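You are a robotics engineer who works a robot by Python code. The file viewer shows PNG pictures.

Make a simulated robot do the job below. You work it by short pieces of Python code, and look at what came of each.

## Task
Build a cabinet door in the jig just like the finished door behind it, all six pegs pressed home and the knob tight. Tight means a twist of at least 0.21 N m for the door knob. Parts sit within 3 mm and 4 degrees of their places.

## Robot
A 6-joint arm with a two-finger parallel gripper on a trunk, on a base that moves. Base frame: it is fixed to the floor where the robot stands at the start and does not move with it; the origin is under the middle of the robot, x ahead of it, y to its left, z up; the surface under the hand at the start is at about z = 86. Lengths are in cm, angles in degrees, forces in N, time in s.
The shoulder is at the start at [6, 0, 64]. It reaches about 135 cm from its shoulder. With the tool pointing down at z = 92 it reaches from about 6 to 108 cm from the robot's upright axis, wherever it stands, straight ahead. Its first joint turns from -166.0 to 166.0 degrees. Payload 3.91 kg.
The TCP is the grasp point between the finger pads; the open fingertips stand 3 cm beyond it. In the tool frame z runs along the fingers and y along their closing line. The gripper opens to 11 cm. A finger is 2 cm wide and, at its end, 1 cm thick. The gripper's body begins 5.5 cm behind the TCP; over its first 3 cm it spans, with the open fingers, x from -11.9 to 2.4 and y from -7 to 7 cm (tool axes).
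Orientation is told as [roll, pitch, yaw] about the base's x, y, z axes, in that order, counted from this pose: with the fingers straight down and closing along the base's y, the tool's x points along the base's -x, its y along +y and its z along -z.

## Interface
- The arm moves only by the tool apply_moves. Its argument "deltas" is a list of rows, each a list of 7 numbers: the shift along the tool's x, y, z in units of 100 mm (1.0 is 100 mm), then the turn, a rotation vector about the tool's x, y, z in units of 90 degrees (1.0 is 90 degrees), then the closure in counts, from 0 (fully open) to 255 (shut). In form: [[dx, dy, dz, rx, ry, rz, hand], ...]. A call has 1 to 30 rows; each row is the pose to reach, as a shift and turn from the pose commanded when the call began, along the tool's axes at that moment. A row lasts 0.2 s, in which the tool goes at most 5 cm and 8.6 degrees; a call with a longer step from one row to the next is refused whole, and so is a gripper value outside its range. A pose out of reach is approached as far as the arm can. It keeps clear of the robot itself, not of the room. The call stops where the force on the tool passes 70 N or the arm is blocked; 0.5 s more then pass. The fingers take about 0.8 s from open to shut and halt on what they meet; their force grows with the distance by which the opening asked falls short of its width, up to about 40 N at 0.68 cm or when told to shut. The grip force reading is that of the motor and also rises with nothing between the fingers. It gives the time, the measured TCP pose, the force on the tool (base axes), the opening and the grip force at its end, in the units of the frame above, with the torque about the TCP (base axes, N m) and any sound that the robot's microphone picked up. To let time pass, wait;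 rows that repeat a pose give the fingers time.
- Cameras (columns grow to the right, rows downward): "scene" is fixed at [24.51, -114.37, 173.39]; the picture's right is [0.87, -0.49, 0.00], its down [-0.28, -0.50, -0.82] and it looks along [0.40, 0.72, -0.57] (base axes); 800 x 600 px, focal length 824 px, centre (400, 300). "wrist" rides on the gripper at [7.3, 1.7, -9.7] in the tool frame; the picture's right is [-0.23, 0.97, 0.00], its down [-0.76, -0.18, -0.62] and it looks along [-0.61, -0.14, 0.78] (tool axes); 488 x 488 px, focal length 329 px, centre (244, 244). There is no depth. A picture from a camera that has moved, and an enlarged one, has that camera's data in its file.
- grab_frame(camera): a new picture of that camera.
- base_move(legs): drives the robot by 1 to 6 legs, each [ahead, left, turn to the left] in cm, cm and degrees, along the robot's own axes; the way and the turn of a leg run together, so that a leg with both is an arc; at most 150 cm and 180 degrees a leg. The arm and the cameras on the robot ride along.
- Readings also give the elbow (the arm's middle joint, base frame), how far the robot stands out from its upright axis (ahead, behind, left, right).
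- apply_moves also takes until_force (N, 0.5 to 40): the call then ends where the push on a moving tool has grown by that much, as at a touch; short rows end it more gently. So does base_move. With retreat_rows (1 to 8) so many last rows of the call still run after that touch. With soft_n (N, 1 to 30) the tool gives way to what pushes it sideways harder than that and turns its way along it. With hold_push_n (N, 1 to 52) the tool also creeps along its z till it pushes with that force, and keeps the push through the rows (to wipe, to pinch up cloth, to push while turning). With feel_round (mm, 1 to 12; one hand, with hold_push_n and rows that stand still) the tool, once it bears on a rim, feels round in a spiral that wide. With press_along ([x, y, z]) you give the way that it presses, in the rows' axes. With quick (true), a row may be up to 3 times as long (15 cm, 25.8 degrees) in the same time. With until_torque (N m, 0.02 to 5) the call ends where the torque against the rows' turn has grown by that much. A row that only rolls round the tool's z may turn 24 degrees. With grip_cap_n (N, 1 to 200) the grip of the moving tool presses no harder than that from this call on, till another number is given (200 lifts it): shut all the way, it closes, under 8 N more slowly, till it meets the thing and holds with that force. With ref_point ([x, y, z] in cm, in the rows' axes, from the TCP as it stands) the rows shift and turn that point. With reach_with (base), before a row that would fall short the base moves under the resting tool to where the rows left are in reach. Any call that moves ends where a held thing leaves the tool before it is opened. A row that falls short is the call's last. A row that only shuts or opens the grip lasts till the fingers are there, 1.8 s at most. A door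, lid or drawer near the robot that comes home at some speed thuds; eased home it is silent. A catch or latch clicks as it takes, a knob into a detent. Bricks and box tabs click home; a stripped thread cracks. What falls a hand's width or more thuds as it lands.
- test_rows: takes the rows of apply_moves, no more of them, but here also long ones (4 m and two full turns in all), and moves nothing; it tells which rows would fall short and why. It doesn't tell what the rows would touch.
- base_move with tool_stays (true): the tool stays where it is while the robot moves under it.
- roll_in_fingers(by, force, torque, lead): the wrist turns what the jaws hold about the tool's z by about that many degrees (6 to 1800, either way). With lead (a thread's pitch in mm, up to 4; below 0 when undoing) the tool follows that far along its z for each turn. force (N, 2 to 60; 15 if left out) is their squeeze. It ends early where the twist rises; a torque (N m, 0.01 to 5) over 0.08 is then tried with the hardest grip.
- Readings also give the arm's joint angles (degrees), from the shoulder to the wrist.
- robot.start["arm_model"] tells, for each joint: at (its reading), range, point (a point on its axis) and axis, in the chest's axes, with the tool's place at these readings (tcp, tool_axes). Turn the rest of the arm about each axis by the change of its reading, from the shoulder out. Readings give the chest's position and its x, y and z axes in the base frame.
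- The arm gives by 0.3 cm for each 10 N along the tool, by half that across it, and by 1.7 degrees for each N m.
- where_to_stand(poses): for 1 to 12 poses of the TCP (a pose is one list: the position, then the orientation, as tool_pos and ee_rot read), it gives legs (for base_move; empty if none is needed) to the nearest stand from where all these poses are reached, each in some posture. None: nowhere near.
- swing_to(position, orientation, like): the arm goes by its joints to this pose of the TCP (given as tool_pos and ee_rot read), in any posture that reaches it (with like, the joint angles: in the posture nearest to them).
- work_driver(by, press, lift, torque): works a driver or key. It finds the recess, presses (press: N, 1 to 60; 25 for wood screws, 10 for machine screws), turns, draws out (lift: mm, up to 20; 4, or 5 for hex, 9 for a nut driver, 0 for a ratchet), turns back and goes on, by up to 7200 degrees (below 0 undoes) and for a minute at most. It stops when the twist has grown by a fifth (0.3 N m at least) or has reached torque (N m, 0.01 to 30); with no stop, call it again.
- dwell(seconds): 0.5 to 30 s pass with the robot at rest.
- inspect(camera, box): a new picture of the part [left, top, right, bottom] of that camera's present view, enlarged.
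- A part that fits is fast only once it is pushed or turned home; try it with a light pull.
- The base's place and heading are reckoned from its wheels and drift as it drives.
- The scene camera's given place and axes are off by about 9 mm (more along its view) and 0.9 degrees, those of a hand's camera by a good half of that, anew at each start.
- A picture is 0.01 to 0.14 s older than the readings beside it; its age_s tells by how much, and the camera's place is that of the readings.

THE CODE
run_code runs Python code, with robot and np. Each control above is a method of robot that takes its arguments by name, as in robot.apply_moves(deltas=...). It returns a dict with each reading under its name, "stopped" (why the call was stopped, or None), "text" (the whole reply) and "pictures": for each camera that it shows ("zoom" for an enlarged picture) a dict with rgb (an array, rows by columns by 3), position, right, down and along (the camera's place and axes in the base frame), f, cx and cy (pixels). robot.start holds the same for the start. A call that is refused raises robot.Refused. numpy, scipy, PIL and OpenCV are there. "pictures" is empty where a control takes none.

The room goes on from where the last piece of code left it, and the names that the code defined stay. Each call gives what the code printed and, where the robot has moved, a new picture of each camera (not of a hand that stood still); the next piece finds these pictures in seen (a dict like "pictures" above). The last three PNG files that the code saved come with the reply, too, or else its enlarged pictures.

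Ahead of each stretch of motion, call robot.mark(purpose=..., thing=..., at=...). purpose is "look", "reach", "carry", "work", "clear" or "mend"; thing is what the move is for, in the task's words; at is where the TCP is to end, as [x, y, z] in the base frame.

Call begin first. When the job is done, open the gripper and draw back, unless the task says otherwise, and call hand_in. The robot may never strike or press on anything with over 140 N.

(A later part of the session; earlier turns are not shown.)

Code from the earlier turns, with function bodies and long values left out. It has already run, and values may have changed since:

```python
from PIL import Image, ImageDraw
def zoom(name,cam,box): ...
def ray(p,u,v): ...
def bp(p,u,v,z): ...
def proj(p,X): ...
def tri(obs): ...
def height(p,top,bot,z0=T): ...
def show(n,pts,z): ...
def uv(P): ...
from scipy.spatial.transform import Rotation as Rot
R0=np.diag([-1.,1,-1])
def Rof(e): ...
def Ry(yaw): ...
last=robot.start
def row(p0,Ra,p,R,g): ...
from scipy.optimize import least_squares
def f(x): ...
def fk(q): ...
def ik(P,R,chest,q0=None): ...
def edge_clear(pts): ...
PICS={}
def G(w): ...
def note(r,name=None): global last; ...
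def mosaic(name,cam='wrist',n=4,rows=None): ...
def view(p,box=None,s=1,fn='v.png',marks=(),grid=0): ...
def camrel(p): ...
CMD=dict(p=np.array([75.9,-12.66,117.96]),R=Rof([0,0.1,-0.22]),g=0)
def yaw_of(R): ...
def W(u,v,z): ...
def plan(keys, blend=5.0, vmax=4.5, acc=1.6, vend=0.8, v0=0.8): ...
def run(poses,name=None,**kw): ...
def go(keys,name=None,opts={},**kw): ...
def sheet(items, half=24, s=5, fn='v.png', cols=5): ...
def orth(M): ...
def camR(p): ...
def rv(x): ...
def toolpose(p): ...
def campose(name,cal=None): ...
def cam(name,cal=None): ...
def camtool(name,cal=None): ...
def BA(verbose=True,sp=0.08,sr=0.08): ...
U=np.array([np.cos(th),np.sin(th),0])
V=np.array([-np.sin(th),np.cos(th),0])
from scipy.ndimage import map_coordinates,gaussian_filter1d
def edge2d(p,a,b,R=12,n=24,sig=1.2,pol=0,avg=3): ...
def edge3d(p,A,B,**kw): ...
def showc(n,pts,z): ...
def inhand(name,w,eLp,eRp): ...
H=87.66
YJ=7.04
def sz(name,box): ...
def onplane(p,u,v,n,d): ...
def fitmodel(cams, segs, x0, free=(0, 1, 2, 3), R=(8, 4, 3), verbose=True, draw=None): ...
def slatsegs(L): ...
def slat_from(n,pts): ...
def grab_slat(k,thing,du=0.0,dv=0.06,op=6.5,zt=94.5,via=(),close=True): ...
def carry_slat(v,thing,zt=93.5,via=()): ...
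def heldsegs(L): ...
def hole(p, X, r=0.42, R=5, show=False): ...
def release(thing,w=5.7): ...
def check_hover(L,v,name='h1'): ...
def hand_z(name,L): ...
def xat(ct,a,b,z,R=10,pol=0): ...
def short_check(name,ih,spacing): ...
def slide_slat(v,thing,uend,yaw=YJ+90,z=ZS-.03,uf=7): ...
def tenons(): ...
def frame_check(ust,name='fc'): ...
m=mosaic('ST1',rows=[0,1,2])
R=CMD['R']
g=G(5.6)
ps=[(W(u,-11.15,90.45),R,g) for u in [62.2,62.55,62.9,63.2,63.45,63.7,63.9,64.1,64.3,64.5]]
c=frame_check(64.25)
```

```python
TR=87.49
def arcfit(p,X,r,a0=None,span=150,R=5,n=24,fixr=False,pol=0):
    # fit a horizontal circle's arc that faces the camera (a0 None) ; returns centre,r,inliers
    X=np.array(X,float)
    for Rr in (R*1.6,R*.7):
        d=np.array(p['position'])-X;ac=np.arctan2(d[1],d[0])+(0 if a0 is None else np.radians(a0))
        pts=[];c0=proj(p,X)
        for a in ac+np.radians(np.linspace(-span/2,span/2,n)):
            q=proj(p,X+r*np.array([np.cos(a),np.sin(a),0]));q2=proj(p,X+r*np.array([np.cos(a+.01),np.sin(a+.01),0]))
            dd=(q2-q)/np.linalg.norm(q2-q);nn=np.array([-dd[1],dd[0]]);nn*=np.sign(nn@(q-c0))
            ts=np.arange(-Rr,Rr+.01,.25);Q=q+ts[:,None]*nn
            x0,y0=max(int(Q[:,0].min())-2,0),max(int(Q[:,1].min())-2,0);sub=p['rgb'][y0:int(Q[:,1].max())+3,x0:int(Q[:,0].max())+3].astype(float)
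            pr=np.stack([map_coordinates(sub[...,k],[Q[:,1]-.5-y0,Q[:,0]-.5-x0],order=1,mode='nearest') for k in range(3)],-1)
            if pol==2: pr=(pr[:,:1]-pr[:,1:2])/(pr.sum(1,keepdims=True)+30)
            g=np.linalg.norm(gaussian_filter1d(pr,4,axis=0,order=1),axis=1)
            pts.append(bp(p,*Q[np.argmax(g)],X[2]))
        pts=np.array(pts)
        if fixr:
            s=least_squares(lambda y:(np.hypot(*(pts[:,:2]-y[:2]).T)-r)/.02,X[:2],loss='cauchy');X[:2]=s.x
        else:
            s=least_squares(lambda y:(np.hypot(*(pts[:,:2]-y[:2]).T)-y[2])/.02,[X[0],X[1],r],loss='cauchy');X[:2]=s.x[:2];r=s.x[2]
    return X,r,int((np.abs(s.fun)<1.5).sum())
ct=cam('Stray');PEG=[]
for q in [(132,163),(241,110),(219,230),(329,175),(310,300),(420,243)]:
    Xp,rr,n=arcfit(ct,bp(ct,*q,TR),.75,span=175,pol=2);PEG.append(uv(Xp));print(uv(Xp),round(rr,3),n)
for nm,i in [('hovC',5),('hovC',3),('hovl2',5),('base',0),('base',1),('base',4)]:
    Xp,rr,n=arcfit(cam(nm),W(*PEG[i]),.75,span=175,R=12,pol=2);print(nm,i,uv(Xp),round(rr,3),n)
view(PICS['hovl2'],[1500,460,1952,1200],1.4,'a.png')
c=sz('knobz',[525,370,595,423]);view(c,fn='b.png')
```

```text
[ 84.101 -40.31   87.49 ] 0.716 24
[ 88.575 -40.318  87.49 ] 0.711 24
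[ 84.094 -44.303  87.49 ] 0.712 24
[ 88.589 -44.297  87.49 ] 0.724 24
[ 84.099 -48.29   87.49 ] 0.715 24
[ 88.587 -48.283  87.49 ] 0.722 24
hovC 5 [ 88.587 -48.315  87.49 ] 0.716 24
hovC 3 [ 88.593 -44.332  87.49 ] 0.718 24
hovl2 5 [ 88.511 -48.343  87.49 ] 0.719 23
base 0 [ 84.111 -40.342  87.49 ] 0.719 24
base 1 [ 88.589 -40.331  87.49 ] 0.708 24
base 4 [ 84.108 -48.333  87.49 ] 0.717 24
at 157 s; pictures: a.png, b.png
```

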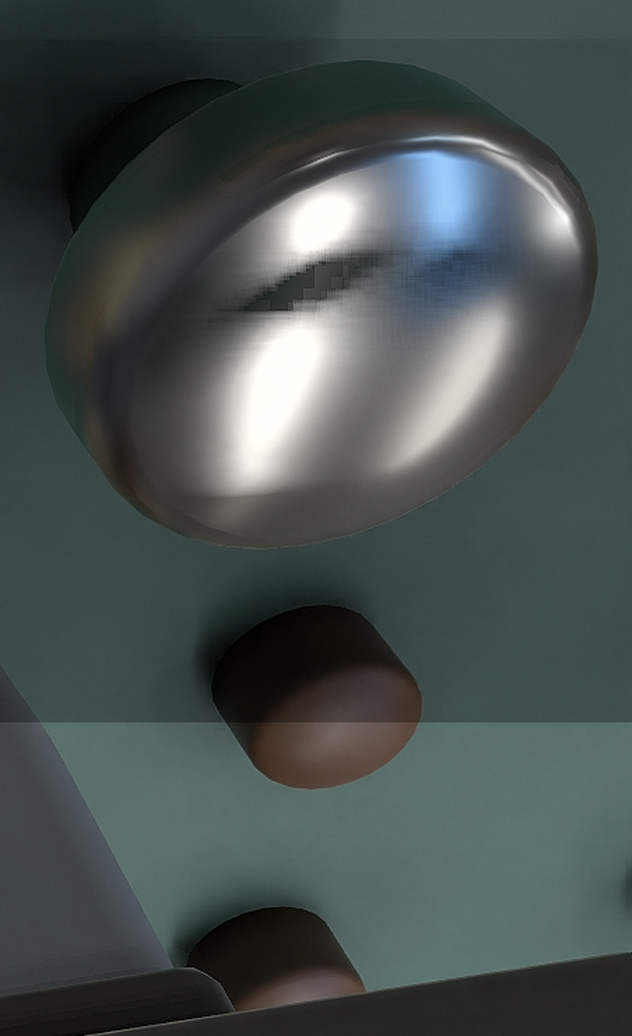

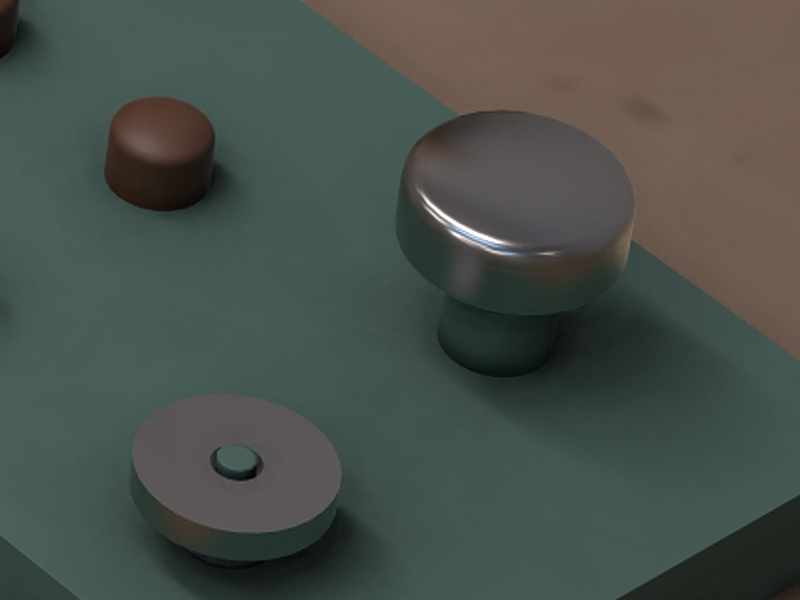

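```python
CMD['p']=W(64.03,-11.15,90.45)
PG=[(84.10,-40.32),(88.59,-40.32),(84.10,-44.31),(88.59,-44.31),(84.10,-48.30),(88.59,-48.30)]
ZP=90.92;YP=YJ+90
robot.mark(purpose='reach',thing='first peg',at=list(W(*PG[0],ZP)))
r=go([(W(63.3,-11.15,90.7),None),(W(63.3,-11.15,95),None),(W(*PG[0],95.5),YP,G(3.0)),(W(*PG[0],ZP+1.7),YP)],blend=[.3,2,1.5],vend=.4,acc=1.2,v0=.5)
m=mosaic('hp1',rows=[0,1,2]);m['cmd']=CMD['p'].copy();print(toolpose(m)[0]-CMD['p'],Rot.from_matrix(toolpose(m)[1]@R0.T).as_euler('xyz',degrees=True))
view(m,[0,0,1952,1464],.5)
ct=camtool('hp1');c=cam('hp1')
for i in [0,1,2,3,4,5]:
    Xp,rr,n=arcfit(c,W(*PG[i],TR),.72,span=175,R=14,pol=2);print(i,uv(Xp),round(rr,3),n)
```

```text
t 160.3 pos [ 88.16 -29.87  92.65] uv [ 83.834 -40.45 ] rot [0.0, -0.2, 97.1] F [0.6, -0.3, 0.0] M [0.0, 0.01, 0.0] w 3.03 gf 0.1  
    ["joints allow a turn about the tool's z of: [270.0, -70.0]"]
    meas-cmd [-0.248 -0.161  0.03 ] rows 14
[-0.168 -0.176 -0.058] [ 0.174 -0.072 96.984]
0 [ 84.096 -40.24   87.49 ] 0.736 23
1 [ 88.596 -40.238  87.49 ] 0.747 24
2 [ 84.09  -44.221  87.49 ] 0.745 22
3 [ 88.589 -44.234  87.49 ] 0.744 24
4 [ 84.167 -48.296  87.49 ] 0.855 17
5 [ 88.578 -48.238  87.49 ] 0.739 22
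at 160 s; pictures: scene, wrist, v.png
```

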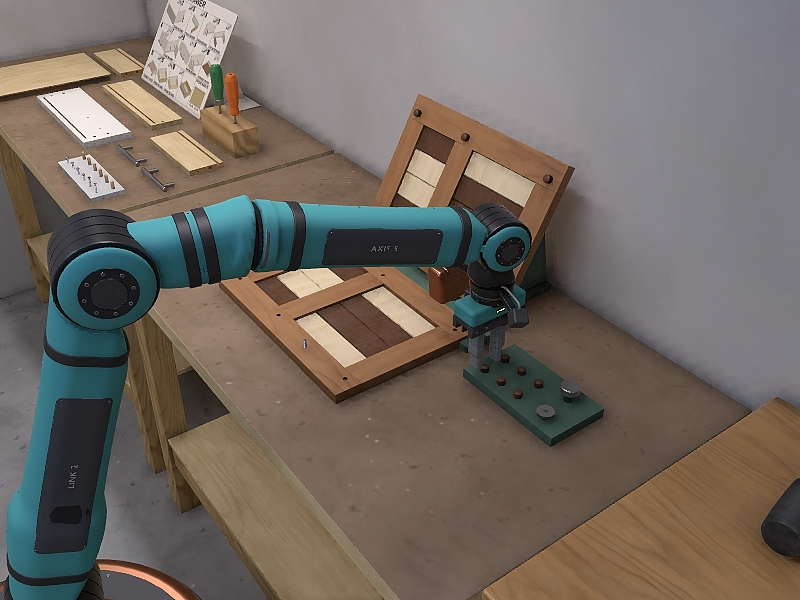

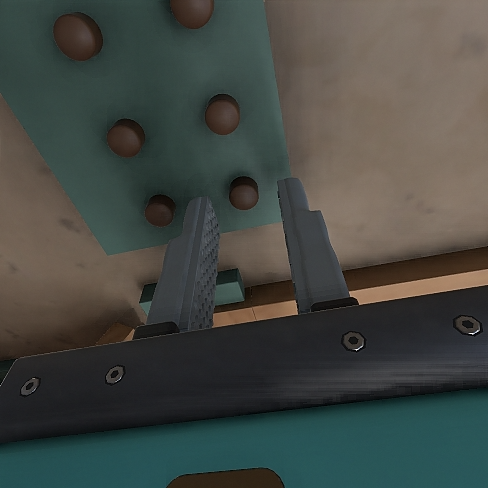

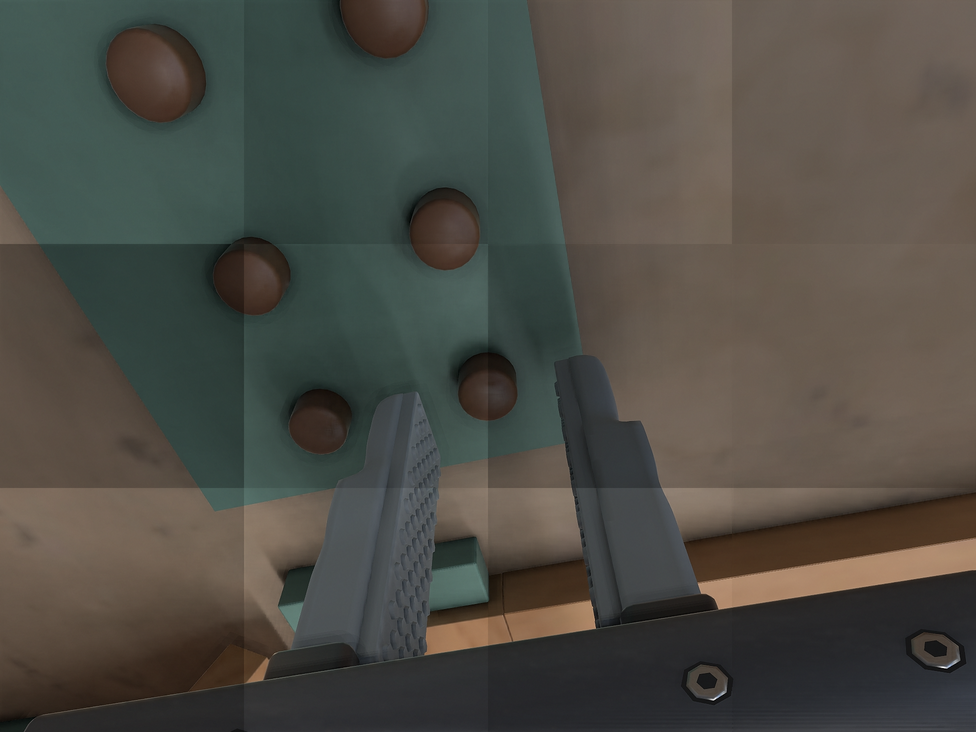

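```python
CMD['p']=CMD['p']-U*.19-V*.16
t=W(*PG[0],ZP);R=Ry(YP)
r=run([(t+[0,0,z],R,G(3.0)) for z in (1.2,.55,.15,0)]+[(t,R,G(3.0)),(t,R,255)])
HO=[(87.15,-28.85),(87.15,-6.89),(87.15,8.09),(64.26,-28.85),(64.26,-6.9),(64.25,8.06)]
ZH=93.4
if abs(r['width']-1.4)<.2:
    robot.mark(purpose='carry',thing='first peg',at=list(W(*HO[0],ZH)))
    r=go([(W(*PG[0],94.8),None),(W(*HO[0],94.8),None),(W(*HO[0],ZH),None)],blend=[1.3,1.2],vend=.4,acc=.9,v0=.5)
    m=mosaic('hh1',rows=[1,2]);m['cmd']=CMD['p'].copy();print(toolpose(m)[0]-CMD['p'])
    view(m,[720,560,1240,1080],1.6,'a.png')
    c=sz('tmp',[425,290,485,335+10]);view(c,fn='b.png')
```

```text
t 162.0 pos [ 88.15 -29.62  91.01] uv [ 83.855 -40.201] rot [-0.1, 0.0, 97.0] F [0.3, -0.7, 0.3] M [0.0, 0.01, -0.01] w 1.34 gf 39.9  
    ['mean force: [0.42, 0.13, 0.08]', "joints allow a turn about the tool's z of: [270.0, -70.0]"]
    meas-cmd [-0.258  0.089  0.09 ] rows 6
t 164.7 pos [ 89.87 -17.71  93.53] uv [ 87.022 -28.591] rot [-0.1, 0.1, 97.0] F [0.0, 0.4, 0.0] M [0.03, 0.01, 0.0] w 1.34 gf 40.1  
    ["joints allow a turn about the tool's z of: [260.0, -70.0]"]
    meas-cmd [-0.159  0.241  0.13 ] rows 9
[-0.107  0.178  0.049]
at 165 s; pictures: scene, wrist, a.png, b.png
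```

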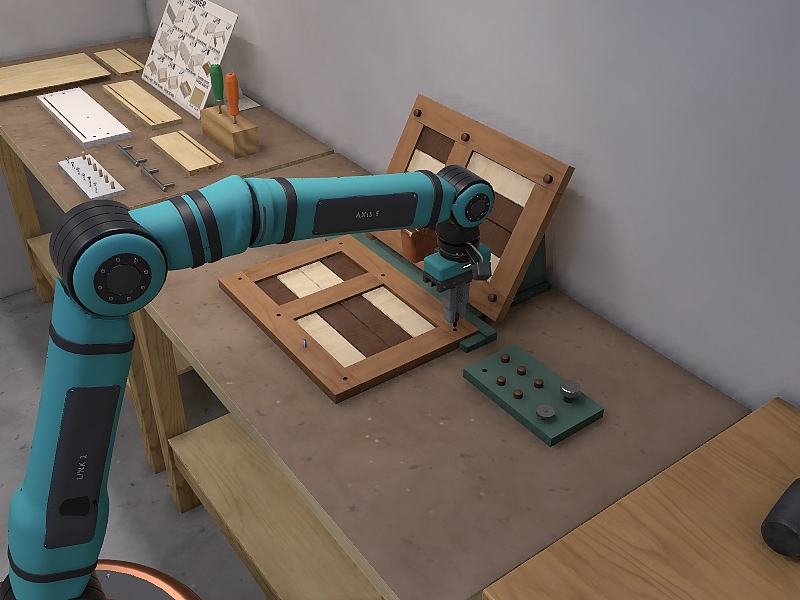

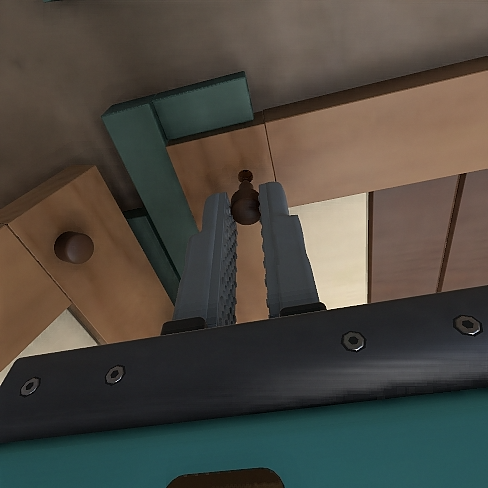

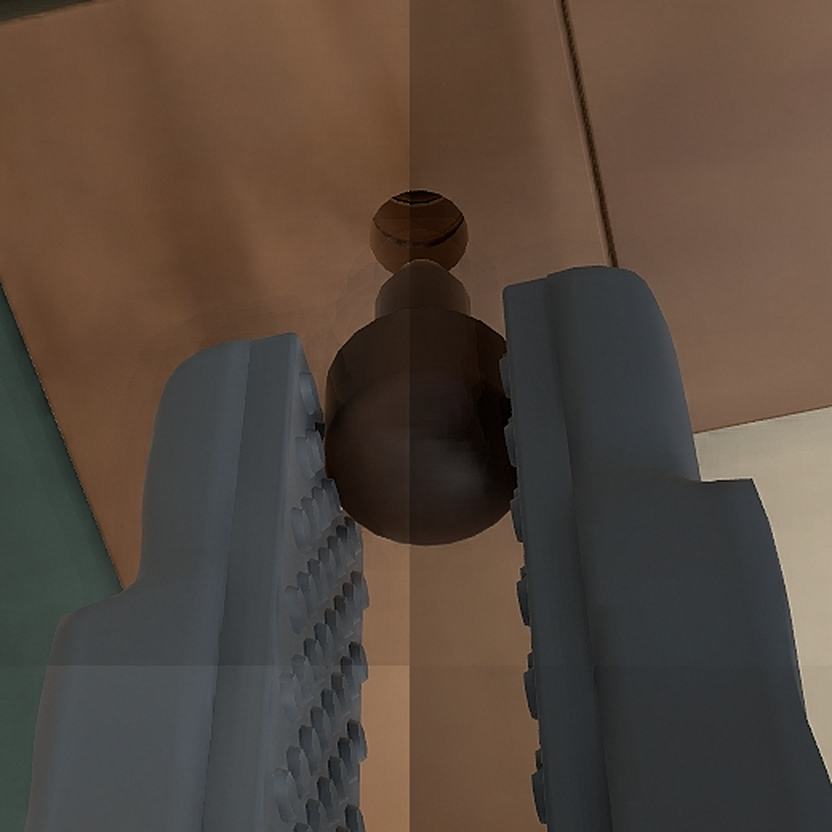

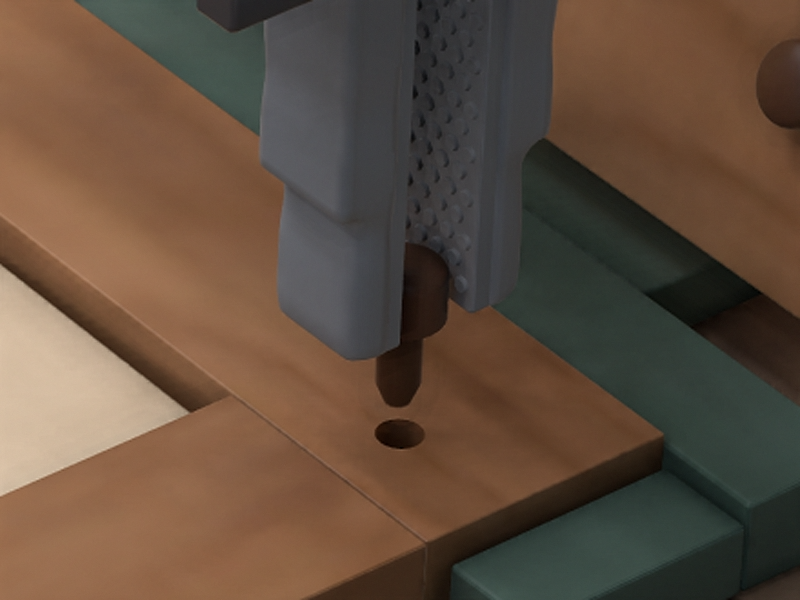

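```python
def wz(name,box):
    p=dict(robot.inspect(camera='wrist',box=box)['pictures']['zoom']);p.update(tool=np.array(last['tool_pos']),rot=np.array(last['ee_rot']),width=last['width'],cam='wrist',cmd=CMD['p'].copy());PICS[name]=p;return camtool(name)
def peg_check(zgrip,hz=H,draw='a.png'):
    ct=wz('pk',[205,150,287,232]);tp=toolpose(PICS['pk'])[0]
    zh=(tp[2]+CMD['p'][2])/2-hz;zb=zgrip-TR
    # the head's lower rim: the arc that faces the camera
    best=max([arcfit(ct,[x0,0,zb],.72,span=130,R=8,fixr=True) for x0 in(-.2,0,.2)],key=lambda k:k[2])
    hs=max([arcfit(ct,[x0,y0,zh],.4,span=230,R=8,fixr=True) for x0 in(-.3,0,.3) for y0 in (-.2,0,.2)],key=lambda k:k[2])
    im=Image.fromarray(np.clip(ct['rgb']*1.6,0,255).astype(np.uint8));d=ImageDraw.Draw(im)
    for (Xc,rr,n) in(best,hs):
        for a in np.linspace(0,6.28,24): q=proj(ct,Xc+rr*np.array([np.cos(a),np.sin(a),0]));d.ellipse([q[0]-1,q[1]-1,q[0]+1,q[1]+1],fill=(0,255,0))
    im.save(draw)
    dd=hs[0]-best[0];dw=CMD['R']@np.r_[dd[:2],0]
    print('peg',best,'hole',hs,'shift uv',uv(dw),'pose-cmd',uv(tp-CMD['p']));return dw
dw=peg_check(90.97)
```

```text
peg (array([-0.022, -0.026,  3.48 ]), 0.72, 24) hole (array([ 0.095, -0.026,  5.764]), 0.4, 23) shift uv [ 0.    -0.118  0.   ] pose-cmd [-0.084  0.19   0.049]
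at 165 s; pictures: a.png
```

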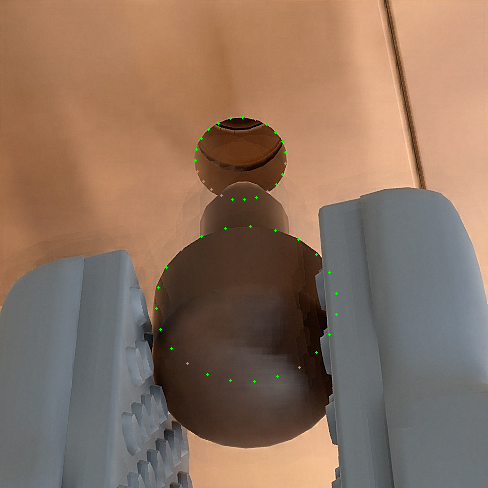

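```python
p=CMD['p']+dw;R=CMD['R']
robot.mark(purpose='work',thing='first peg',at=[p[0],p[1],91.1])
zs=[93.1,92.75,92.4,92.05,91.7,91.4,91.15,90.9,90.7,90.5]
r=run([(np.r_[p[:2],z],R,255) for z in zs],until_force=35);print(r['text'])
ct=wz('pk',[205,150,287,232]);c=sz('tmp',[425,295,485,340])
```

```text
t 166.9 pos [ 89.81 -17.87  91.09] uv [ 86.943 -28.743] rot [-0.3, 0.0, 97.1] F [1.9, 1.8, 12.4] M [0.04, -0.01, 0.01] w 1.34 gf 40.2  
    ["joints allow a turn about the tool's z of: [260.0, -70.0]", 'heard: snap']
    meas-cmd [-0.234  0.198  0.59 ] rows 10
clock: 166.9
tool_pos: [89.81, -17.87, 91.09]
ee_rot: [-0.3, 0.0, 97.1]
contact_force: [1.9, 1.8, 12.4]
moment: [0.04, -0.01, 0.01]
width: 1.34
grip_force: 40.2
joint angles: [-3.4, 14.1, 0.0, 89.5, 0.0, 75.9, -93.9]
elbow: [35.09, -20.96, 120.44]
joints allow a turn about the tool's z of: [260.0, -70.0]
robot x, y, heading: [10.18, -22.17, -0.3]
stands out: [85.4, 30.5, 30.5, 30.5]
chest position: [16.47, -22.04, 63.91]
chest axes: [[1.0, -0.004, -0.0035], [0.004, 1.0, -0.0003], [0.0035, 0.0003, 1.0]]
heard: snap
at 167 s; pictures: scene, wrist, 410_zoom.png, 411_zoom.png
```

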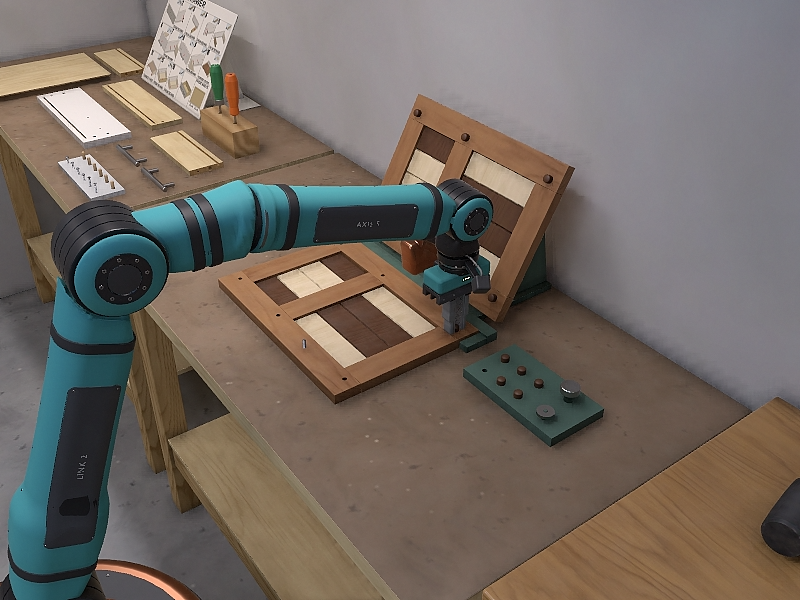

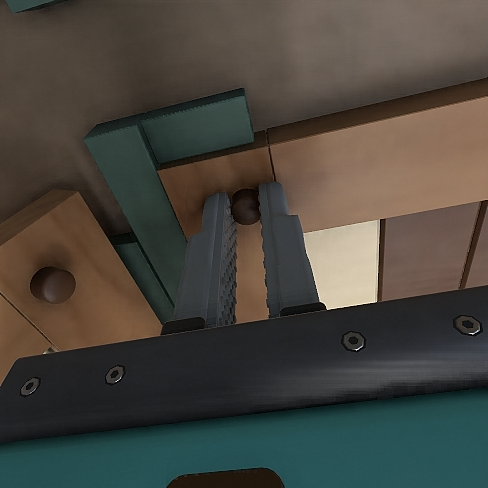

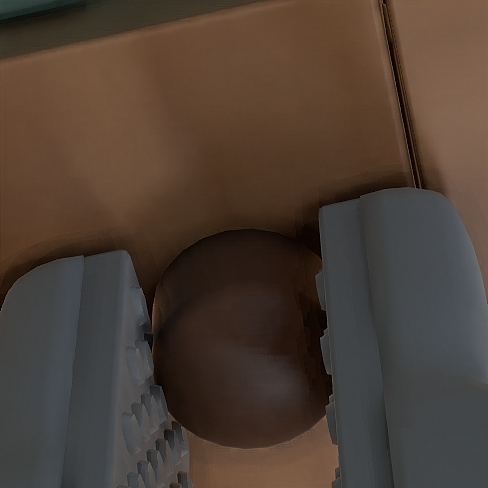

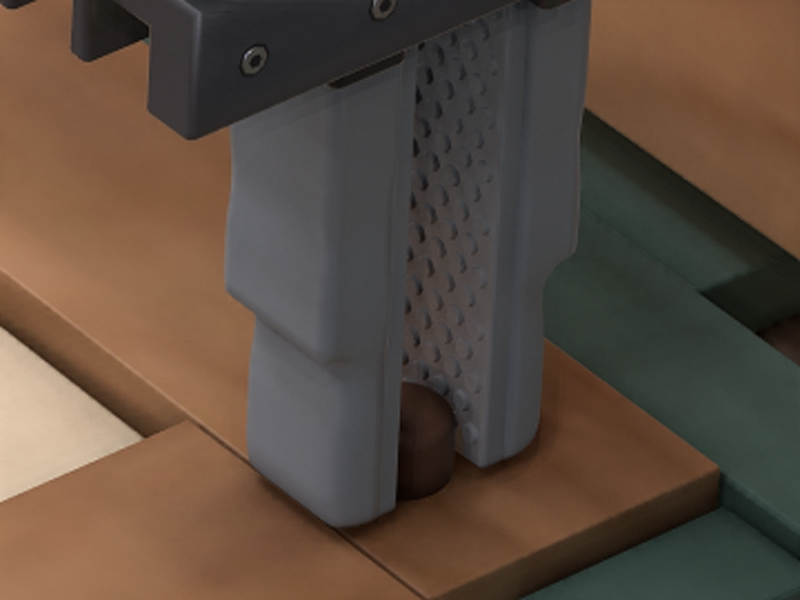

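```python
robot.mark(purpose='work',thing='first peg',at=[p[0],p[1],91.25])
r=run([(np.r_[p[:2],z],R,255) for z in [90.95,91.25,91.25,91.25]])
```

```text
t 167.8 pos [ 89.8  -17.89  91.13] uv [ 86.93  -28.761] rot [-0.1, 0.0, 97.0] F [0.7, 1.0, -2.2] M [0.02, -0.03, 0.02] w 1.34 gf 40.0  
    ['mean force: [0.35, 1.52, -1.41]', "joints allow a turn about the tool's z of: [260.0, -70.0]"]
    meas-cmd [-0.244  0.178 -0.12 ] rows 4
at 168 s; pictures: scene, wrist
```

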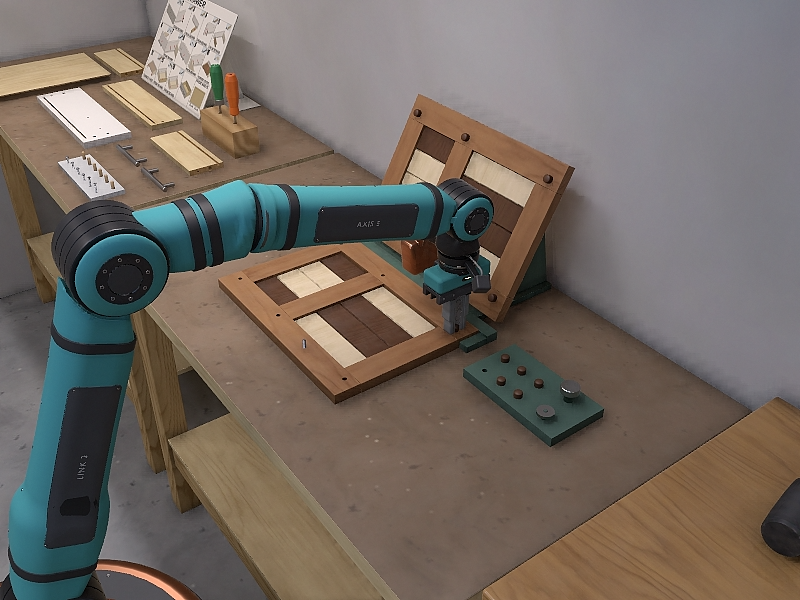

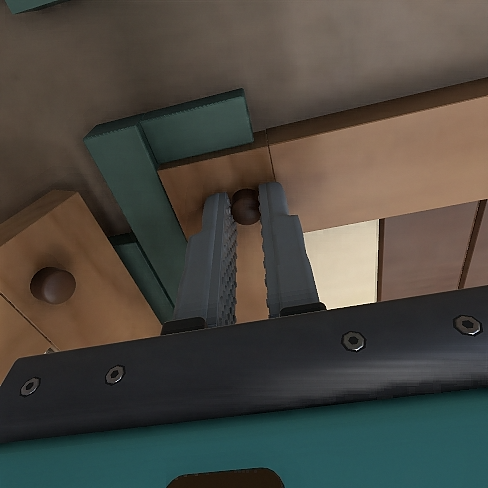

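```python
ORD=['first','second','third','fourth','fifth','sixth']
def fetch_peg(i,ip,via_in=(),via_out=(),zt=94.8):
    robot.mark(purpose='clear',thing=ORD[i-1]+' peg',at=list(CMD['p']))
    p0=CMD['p'].copy();p0[2]-=.12
    run([(p0,CMD['R'],G(2.4))])
    t=W(*PG[ip],ZP);robot.mark(purpose='reach',thing=ORD[i]+' peg',at=list(t))
    up=p0.copy();up[2]=94.2
    ps=plan([(up,None),*via_in,(W(*PG[ip],94.2),YP,G(2.8)),(t,YP)],blend=[1.3]+[5]*len(via_in)+[1.3],vend=.3,acc=1.1,v0=.6)
    r=run(ps+[ps[-1],(t,Ry(YP),255)])
    if abs(r['width']-1.35)>.15: return None
    zg=(r['tool_pos'][2]+ZP+.05)/2
    robot.mark(purpose='carry',thing=ORD[i]+' peg',at=list(W(*HO[i],ZH)))
    r=go([(W(*PG[ip],zt),None),*via_out,(W(*HO[i],zt),None),(W(*HO[i],ZH),None)],blend=[1.3]+[5]*len(via_out)+[1.0],vend=.4,acc=1.0,v0=.5)
    return peg_check(zg)
def press_peg(i,dw,zend=90.4):
    p=CMD['p']+dw;R=CMD['R']
    robot.mark(purpose='work',thing=ORD[i]+' peg',at=[p[0],p[1],91.1])
    zs=[93.1,92.7,92.25,91.8,91.4,91.1,90.85,90.6,zend]
    r=run([(np.r_[p[:2],z],R,255) for z in zs],until_force=35)
    if 'snap' in r['text'] and not r['stopped']:
        r2=run([(np.r_[p[:2],z],R,255) for z in [90.95,91.3,91.3,91.3]])
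        return r2
    return None
dw=fetch_peg(1,1,via_out=[(W(86.6,-28,94.8),None)])
```

```text
t 168.4 pos [ 89.7 -18.   91.2] uv [ 86.818 -28.858] rot [-0.1, 0.1, 97.0] F [0.6, 0.2, -0.1] M [-0.02, -0.02, -0.01] w 2.44 gf 0.0  
    ["joints allow a turn about the tool's z of: [260.0, -70.0]"]
    meas-cmd [-0.344  0.068  0.07 ] rows 1
t 171.1 pos [ 92.78 -29.12  90.93] uv [ 88.512 -40.272] rot [-0.1, 0.0, 97.0] F [1.4, 0.7, 0.5] M [-0.01, -0.05, -0.01] w 1.35 gf 39.9  
    ['mean force: [1.1, -0.02, 0.29]', "joints allow a turn about the tool's z of: [270.0, -70.0]"]
    meas-cmd [-0.084  0.038  0.01 ] rows 11
t 174.8 pos [87.3   4.03 93.45] uv [87.136 -6.7  ] rot [0.0, 0.1, 97.0] F [-0.7, 0.2, 0.2] M [0.01, 0.01, 0.0] w 1.35 gf 39.4  
    ["joints allow a turn about the tool's z of: [250.0, -90.0]"]
    meas-cmd [-0.037  0.187  0.05 ] rows 14
peg (array([-0.061, -0.034,  3.46 ]), 0.72, 23) hole (array([ 0.103, -0.177,  5.736]), 0.4, 24) shift uv [ 0.143 -0.165  0.   ] pose-cmd [-0.089  0.151 -0.008]
at 175 s; pictures: scene, wrist, a.png
```

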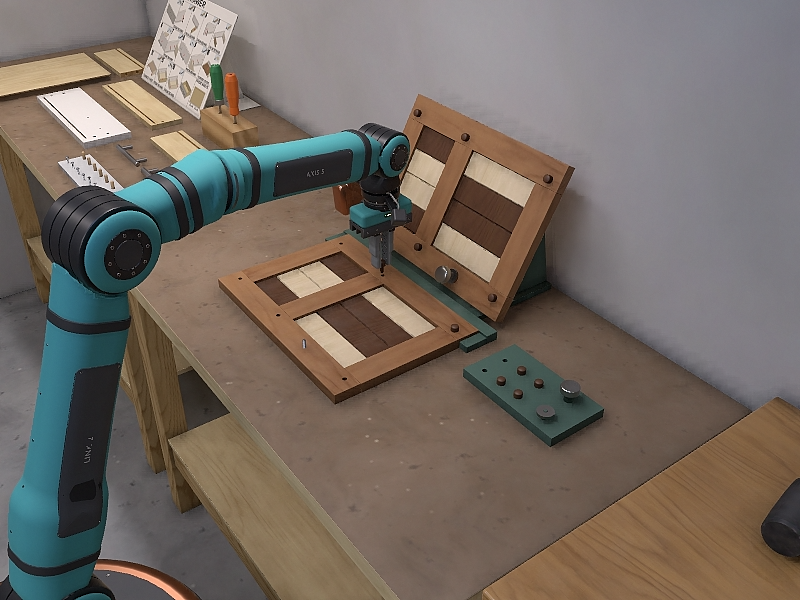

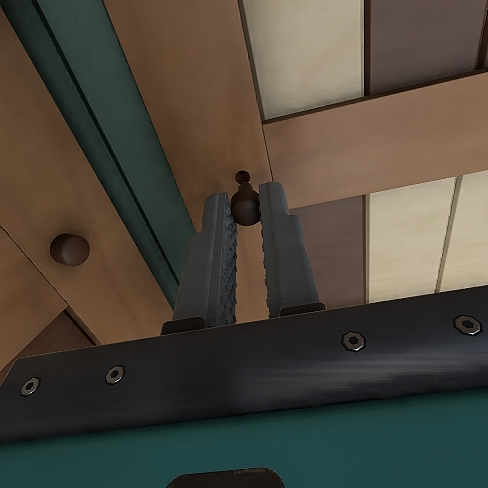

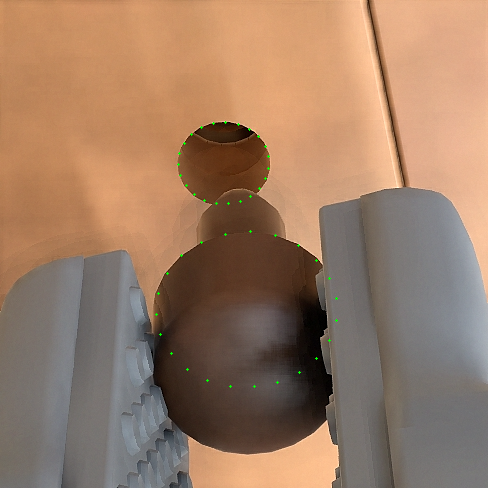

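```python
r2=press_peg(1,dw*.85)
import re
def meanF(r): return np.array(eval(re.search(r'mean force: (\[.*?\])',r['text']).group(1)))
if r2 is not None and meanF(r2)[2]<-.9:
    dw=fetch_peg(2,3,via_in=[(W(86.6,-28,94.2),None)],via_out=[(W(86.6,-28,94.8),None)])
```

```text
t 176.9 pos [87.22  3.92 91.12] uv [87.043 -6.799] rot [0.0, -0.2, 97.1] F [1.2, 3.0, 14.1] M [0.14, -0.04, -0.02] w 1.35 gf 39.8  
    ["joints allow a turn about the tool's z of: [250.0, -90.0]", 'heard: snap']
    meas-cmd [-0.255  0.201  0.72 ] rows 9
t 177.8 pos [87.27  3.92 91.15] uv [87.093 -6.806] rot [0.2, -0.2, 97.1] F [-2.2, 3.2, -4.0] M [0.15, 0.12, 0.01] w 1.35 gf 39.7  
    ['mean force: [-3.42, 3.57, -3.46]', "joints allow a turn about the tool's z of: [250.0, -90.0]"]
    meas-cmd [-0.205  0.201 -0.15 ] rows 4
t 178.7 pos [87.29  3.65 91.21] uv [87.079 -7.076] rot [0.0, 0.1, 97.2] F [0.5, 0.3, -0.5] M [0.0, -0.02, -0.02] w 2.45 gf 0.0  
    ["joints allow a turn about the tool's z of: [250.0, -90.0]"]
    meas-cmd [-0.185 -0.069  0.03 ] rows 1
t 182.4 pos [ 93.18 -33.07  90.9 ] uv [ 88.424 -44.241] rot [-0.1, 0.0, 97.2] F [2.8, -0.5, 0.3] M [0.0, -0.08, 0.01] w 1.36 gf 40.0  
    ['mean force: [1.09, -0.05, 0.17]', "joints allow a turn about the tool's z of: [270.0, -60.0]"]
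    meas-cmd [-0.173  0.048 -0.02 ] rows 16
t 186.6 pos [85.28 18.76 93.22] uv [86.936  8.166] rot [0.0, 0.1, 97.2] F [0.4, -0.6, 0.4] M [-0.01, 0.03, -0.01] w 1.36 gf 40.4  
    ["joints allow a turn about the tool's z of: [230.0, -100.0]"]
    meas-cmd [-0.221  0.05  -0.18 ] rows 18
peg (array([-0.109, -0.034,  3.445]), 0.72, 23) hole (array([-0.082, -0.279,  5.658]), 0.4, 24) shift uv [ 0.245 -0.027  0.   ] pose-cmd [-0.219  0.069 -0.164]
at 187 s; pictures: scene, wrist, a.png
```

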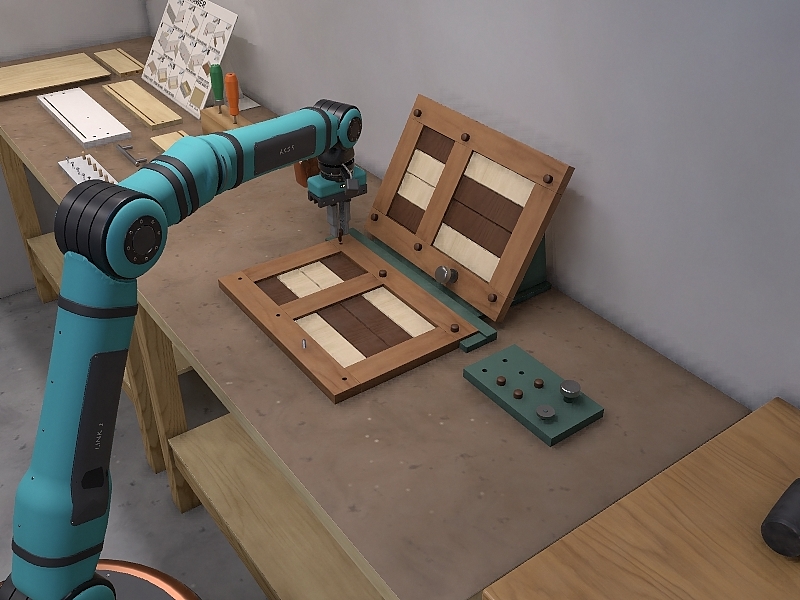

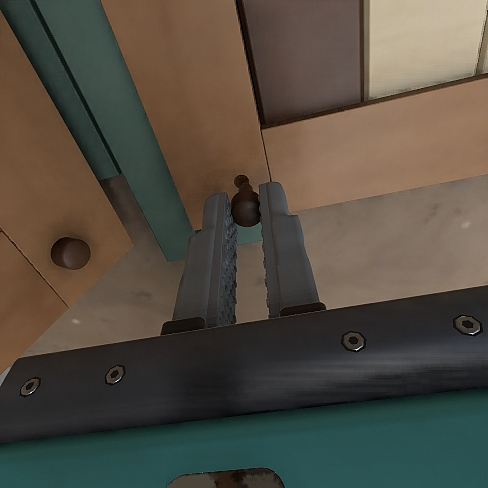

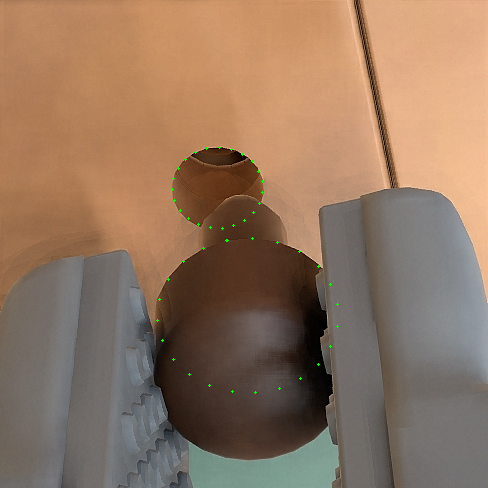

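```python
r2=press_peg(2,dw*.85)
if r2 is not None and meanF(r2)[2]<-.9:
    CMD['p']=CMD['p']-U*.14+V*.06
    HO[3],HO[5]=HO[5],HO[3]
    dw=fetch_peg(3,2,zt=95.2)
```

```text
t 188.6 pos [85.48 18.76 91.03] uv [87.135  8.142] rot [-0.3, 0.1, 97.0] F [2.6, -0.5, 13.8] M [-0.06, -0.05, 0.01] w 1.36 gf 40.3  
    ["joints allow a turn about the tool's z of: [230.0, -100.0]", 'heard: snap']
    meas-cmd [-0.231  0.047  0.63 ] rows 9
t 189.5 pos [85.47 18.81 91.19] uv [87.131  8.193] rot [0.1, 0.2, 97.2] F [-1.5, -0.5, -3.5] M [0.03, 0.12, -0.01] w 1.36 gf 40.1  
    ['mean force: [-1.9, -0.67, -2.34]', "joints allow a turn about the tool's z of: [230.0, -100.0]"]
    meas-cmd [-0.241  0.097 -0.11 ] rows 4
t 190.3 pos [85.49 18.8  91.15] uv [87.15  8.18] rot [0.1, 0.1, 97.2] F [-0.2, -0.3, 0.1] M [0.03, -0.03, 0.0] w 2.43 gf 0.0  
    ["joints allow a turn about the tool's z of: [230.0, -100.0]"]
    meas-cmd [-0.075  0.045 -0.03 ] rows 1
t 195.3 pos [ 88.8  -33.86  91.02] uv [ 83.981 -44.488] rot [0.0, -0.1, 96.9] F [-1.0, -1.2, 0.9] M [-0.04, 0.06, 0.02] w 1.34 gf 40.4  
    ['mean force: [-0.62, -0.21, 0.26]', "joints allow a turn about the tool's z of: [270.0, -60.0]"]
    meas-cmd [-0.097 -0.192  0.1  ] rows 20
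t 200.5 pos [62.7  15.84 93.37] uv [64.169  8.036] rot [-0.1, 0.0, 96.9] F [-0.1, 0.0, -0.3] M [0.0, -0.01, 0.0] w 1.34 gf 39.8  
    ["joints allow a turn about the tool's z of: [230.0, -110.0]"]
    meas-cmd [-0.078 -0.034 -0.03 ] rows 19
peg (array([-0.258, -0.017,  3.505]), 0.72, 23) hole (array([-0.232, -0.001,  5.721]), 0.4, 24) shift uv [-0.017 -0.027  0.   ] pose-cmd [-0.024 -0.055 -0.039]
at 200 s; pictures: scene, wrist, a.png
```

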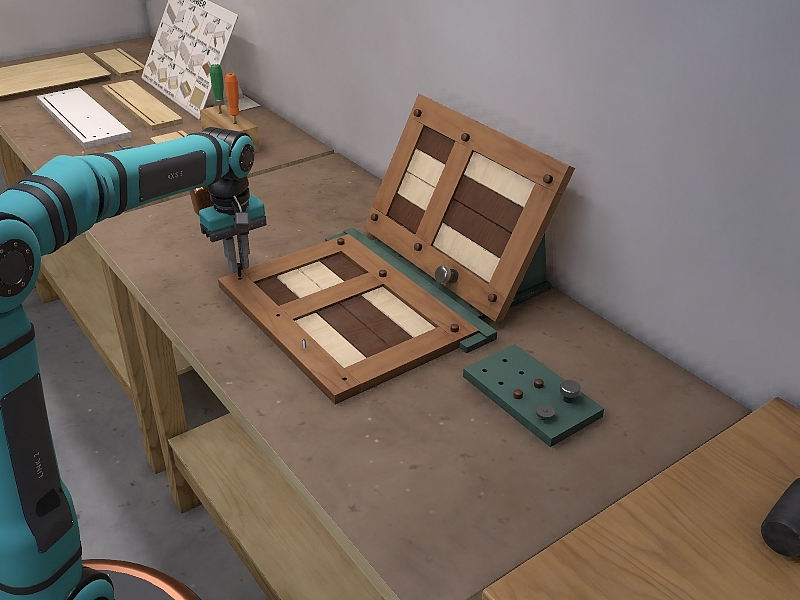

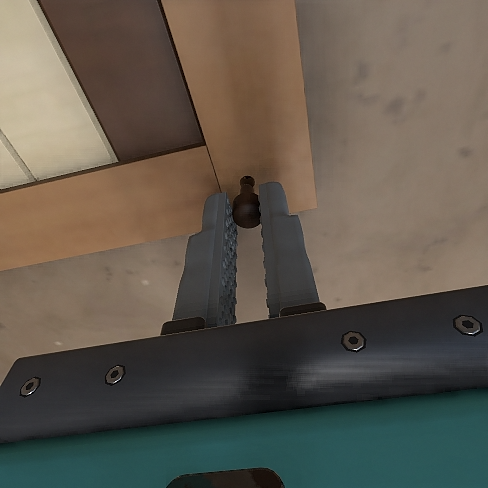

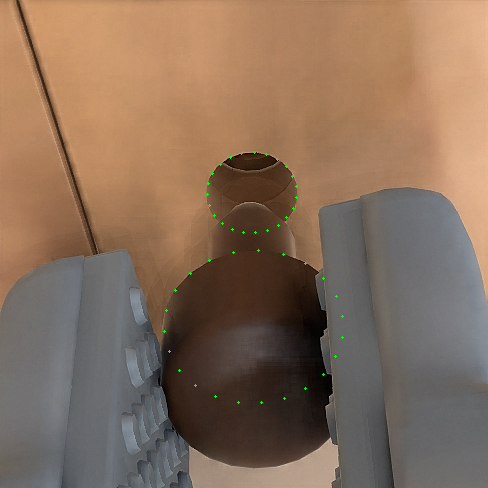

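```python
r2=press_peg(3,dw*.85)
if r2 is not None and meanF(r2)[2]<-.9:
    CMD['p']=CMD['p']-V*.06
    dw=fetch_peg(4,5,zt=95.2)
```

```text
t 202.6 pos [62.76 15.81 91.2 ] uv [64.225  7.999] rot [-0.1, -0.2, 96.9] F [-1.8, 0.2, 20.8] M [0.07, 0.06, 0.0] w 1.34 gf 40.5  
    ["joints allow a turn about the tool's z of: [230.0, -110.0]", 'heard: snap']
    meas-cmd [-0.006 -0.04   0.8  ] rows 9
t 203.4 pos [62.78 15.83 91.21] uv [64.247  8.016] rot [0.2, 0.0, 96.8] F [-1.7, -0.5, -0.2] M [0.02, 0.11, 0.03] w 1.34 gf 40.0  
    ['mean force: [-2.48, -0.83, 0.56]', "joints allow a turn about the tool's z of: [230.0, -110.0]"]
    meas-cmd [ 0.014 -0.02  -0.09 ] rows 4
at 203 s; pictures: scene, wrist
```

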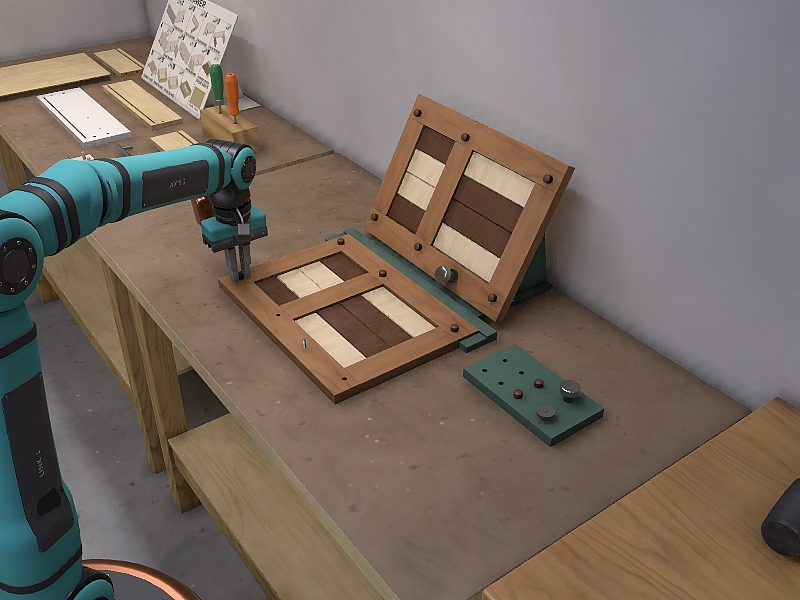

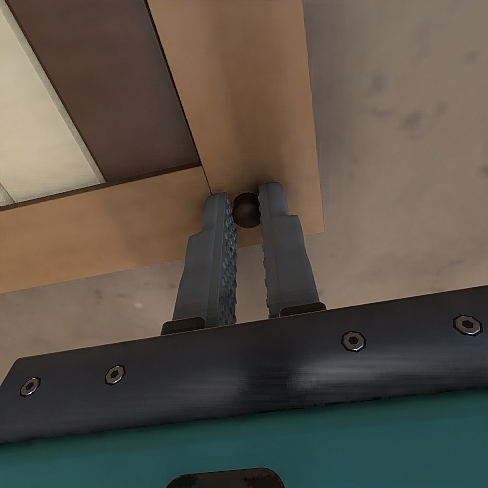

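```python
p=CMD['p'].copy();R=CMD['R']
r2=run([(np.r_[p[:2],91.47],R,255)]*3)
def press_peg(i,dw,zend=90.4):
    p=CMD['p']+dw;R=CMD['R']
    robot.mark(purpose='work',thing=ORD[i]+' peg',at=[p[0],p[1],91.1])
    zs=[93.1,92.7,92.25,91.8,91.4,91.1,90.85,90.6,zend]
    r=run([(np.r_[p[:2],z],R,255) for z in zs],until_force=35)
    if 'snap' in r['text'] and not r['stopped']:
        z0=zend+r['contact_force'][2]*.035+.36
        return run([(np.r_[p[:2],z],R,255) for z in [91.0,z0,z0,z0]])
    return None
if meanF(r2)[2]<-.9:
    CMD['p']=CMD['p']-V*.06
    dw=fetch_peg(4,5,zt=95.2)
```

```text
t 204.1 pos [62.85 15.95 91.3 ] uv [64.331  8.127] rot [0.1, -0.1, 96.8] F [-2.6, 1.2, -2.6] M [0.04, 0.1, -0.01] w 1.34 gf 40.3  
    ['mean force: [-2.05, -0.44, -2.87]', "joints allow a turn about the tool's z of: [230.0, -110.0]"]
    meas-cmd [ 0.084  0.1   -0.17 ] rows 3
t 204.9 pos [62.87 16.   91.34] uv [64.357  8.174] rot [0.2, 0.0, 96.8] F [0.0, 0.0, 0.3] M [-0.01, 0.02, -0.02] w 2.44 gf 0.0  
    ["joints allow a turn about the tool's z of: [230.0, -110.0]"]
    meas-cmd [ 0.096  0.21  -0.01 ] rows 1
t 210.4 pos [ 93.83 -36.89  91.02] uv [ 88.601 -48.112] rot [0.1, -0.2, 96.9] F [-1.3, -0.3, -0.4] M [-0.02, 0.06, -0.03] w 1.32 gf 39.8  
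    ['mean force: [-0.64, 0.11, -0.09]', "joints allow a turn about the tool's z of: [280.0, -60.0]"]
    meas-cmd [-0.012  0.188  0.1  ] rows 22
t 214.9 pos [64.66  1.29 93.34] uv [64.331 -6.645] rot [0.1, -0.1, 96.9] F [0.6, 0.2, 0.0] M [0.02, 0.0, 0.01] w 1.32 gf 39.9  
    ["joints allow a turn about the tool's z of: [240.0, -100.0]"]
    meas-cmd [ 0.039  0.262 -0.06 ] rows 17
peg (array([ 0.011, -0.026,  3.505]), 0.72, 22) hole (array([-0.09 ,  0.131,  5.684]), 0.4, 23) shift uv [-0.157  0.101  0.   ] pose-cmd [ 0.056  0.203 -0.113]
at 215 s; pictures: scene, wrist, a.png
```

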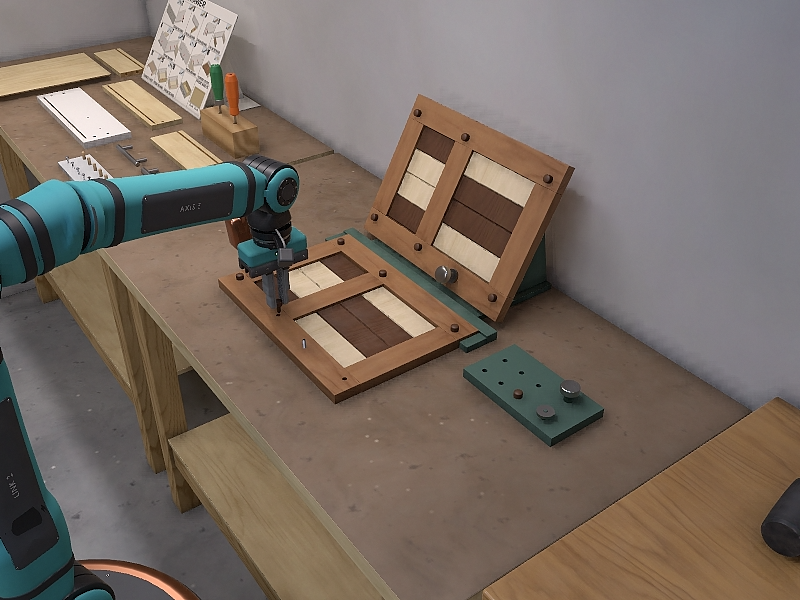

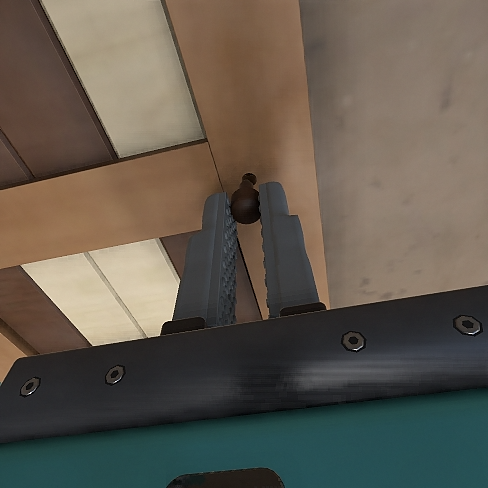

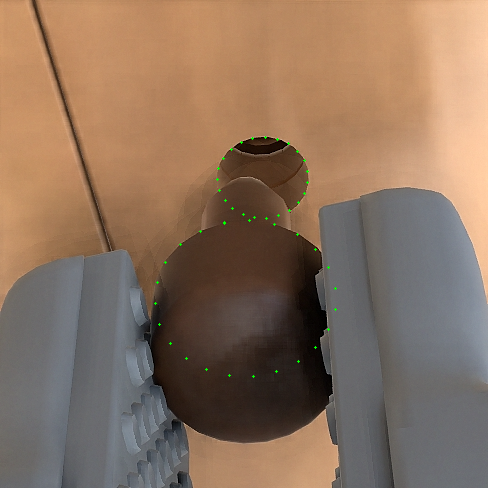

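```python
c=sz('fc',[255,290,375,400])
for nm,v in [('right',-28.85),('mid',-6.9)]:
    h,rr,n=hole(c,W(64.26,v,H),R=5,r=.4);print(nm,'stile hole',uv(h),round(rr,3),n)
c2=sz('tmp',[253,290,303,328])
```

```text
right stile hole [ 64.132 -28.829  87.66 ] 0.398 36
mid stile hole [64.197 -6.884 87.66 ] 0.4 36
at 215 s; pictures: 443_zoom.png, 444_zoom.png
```

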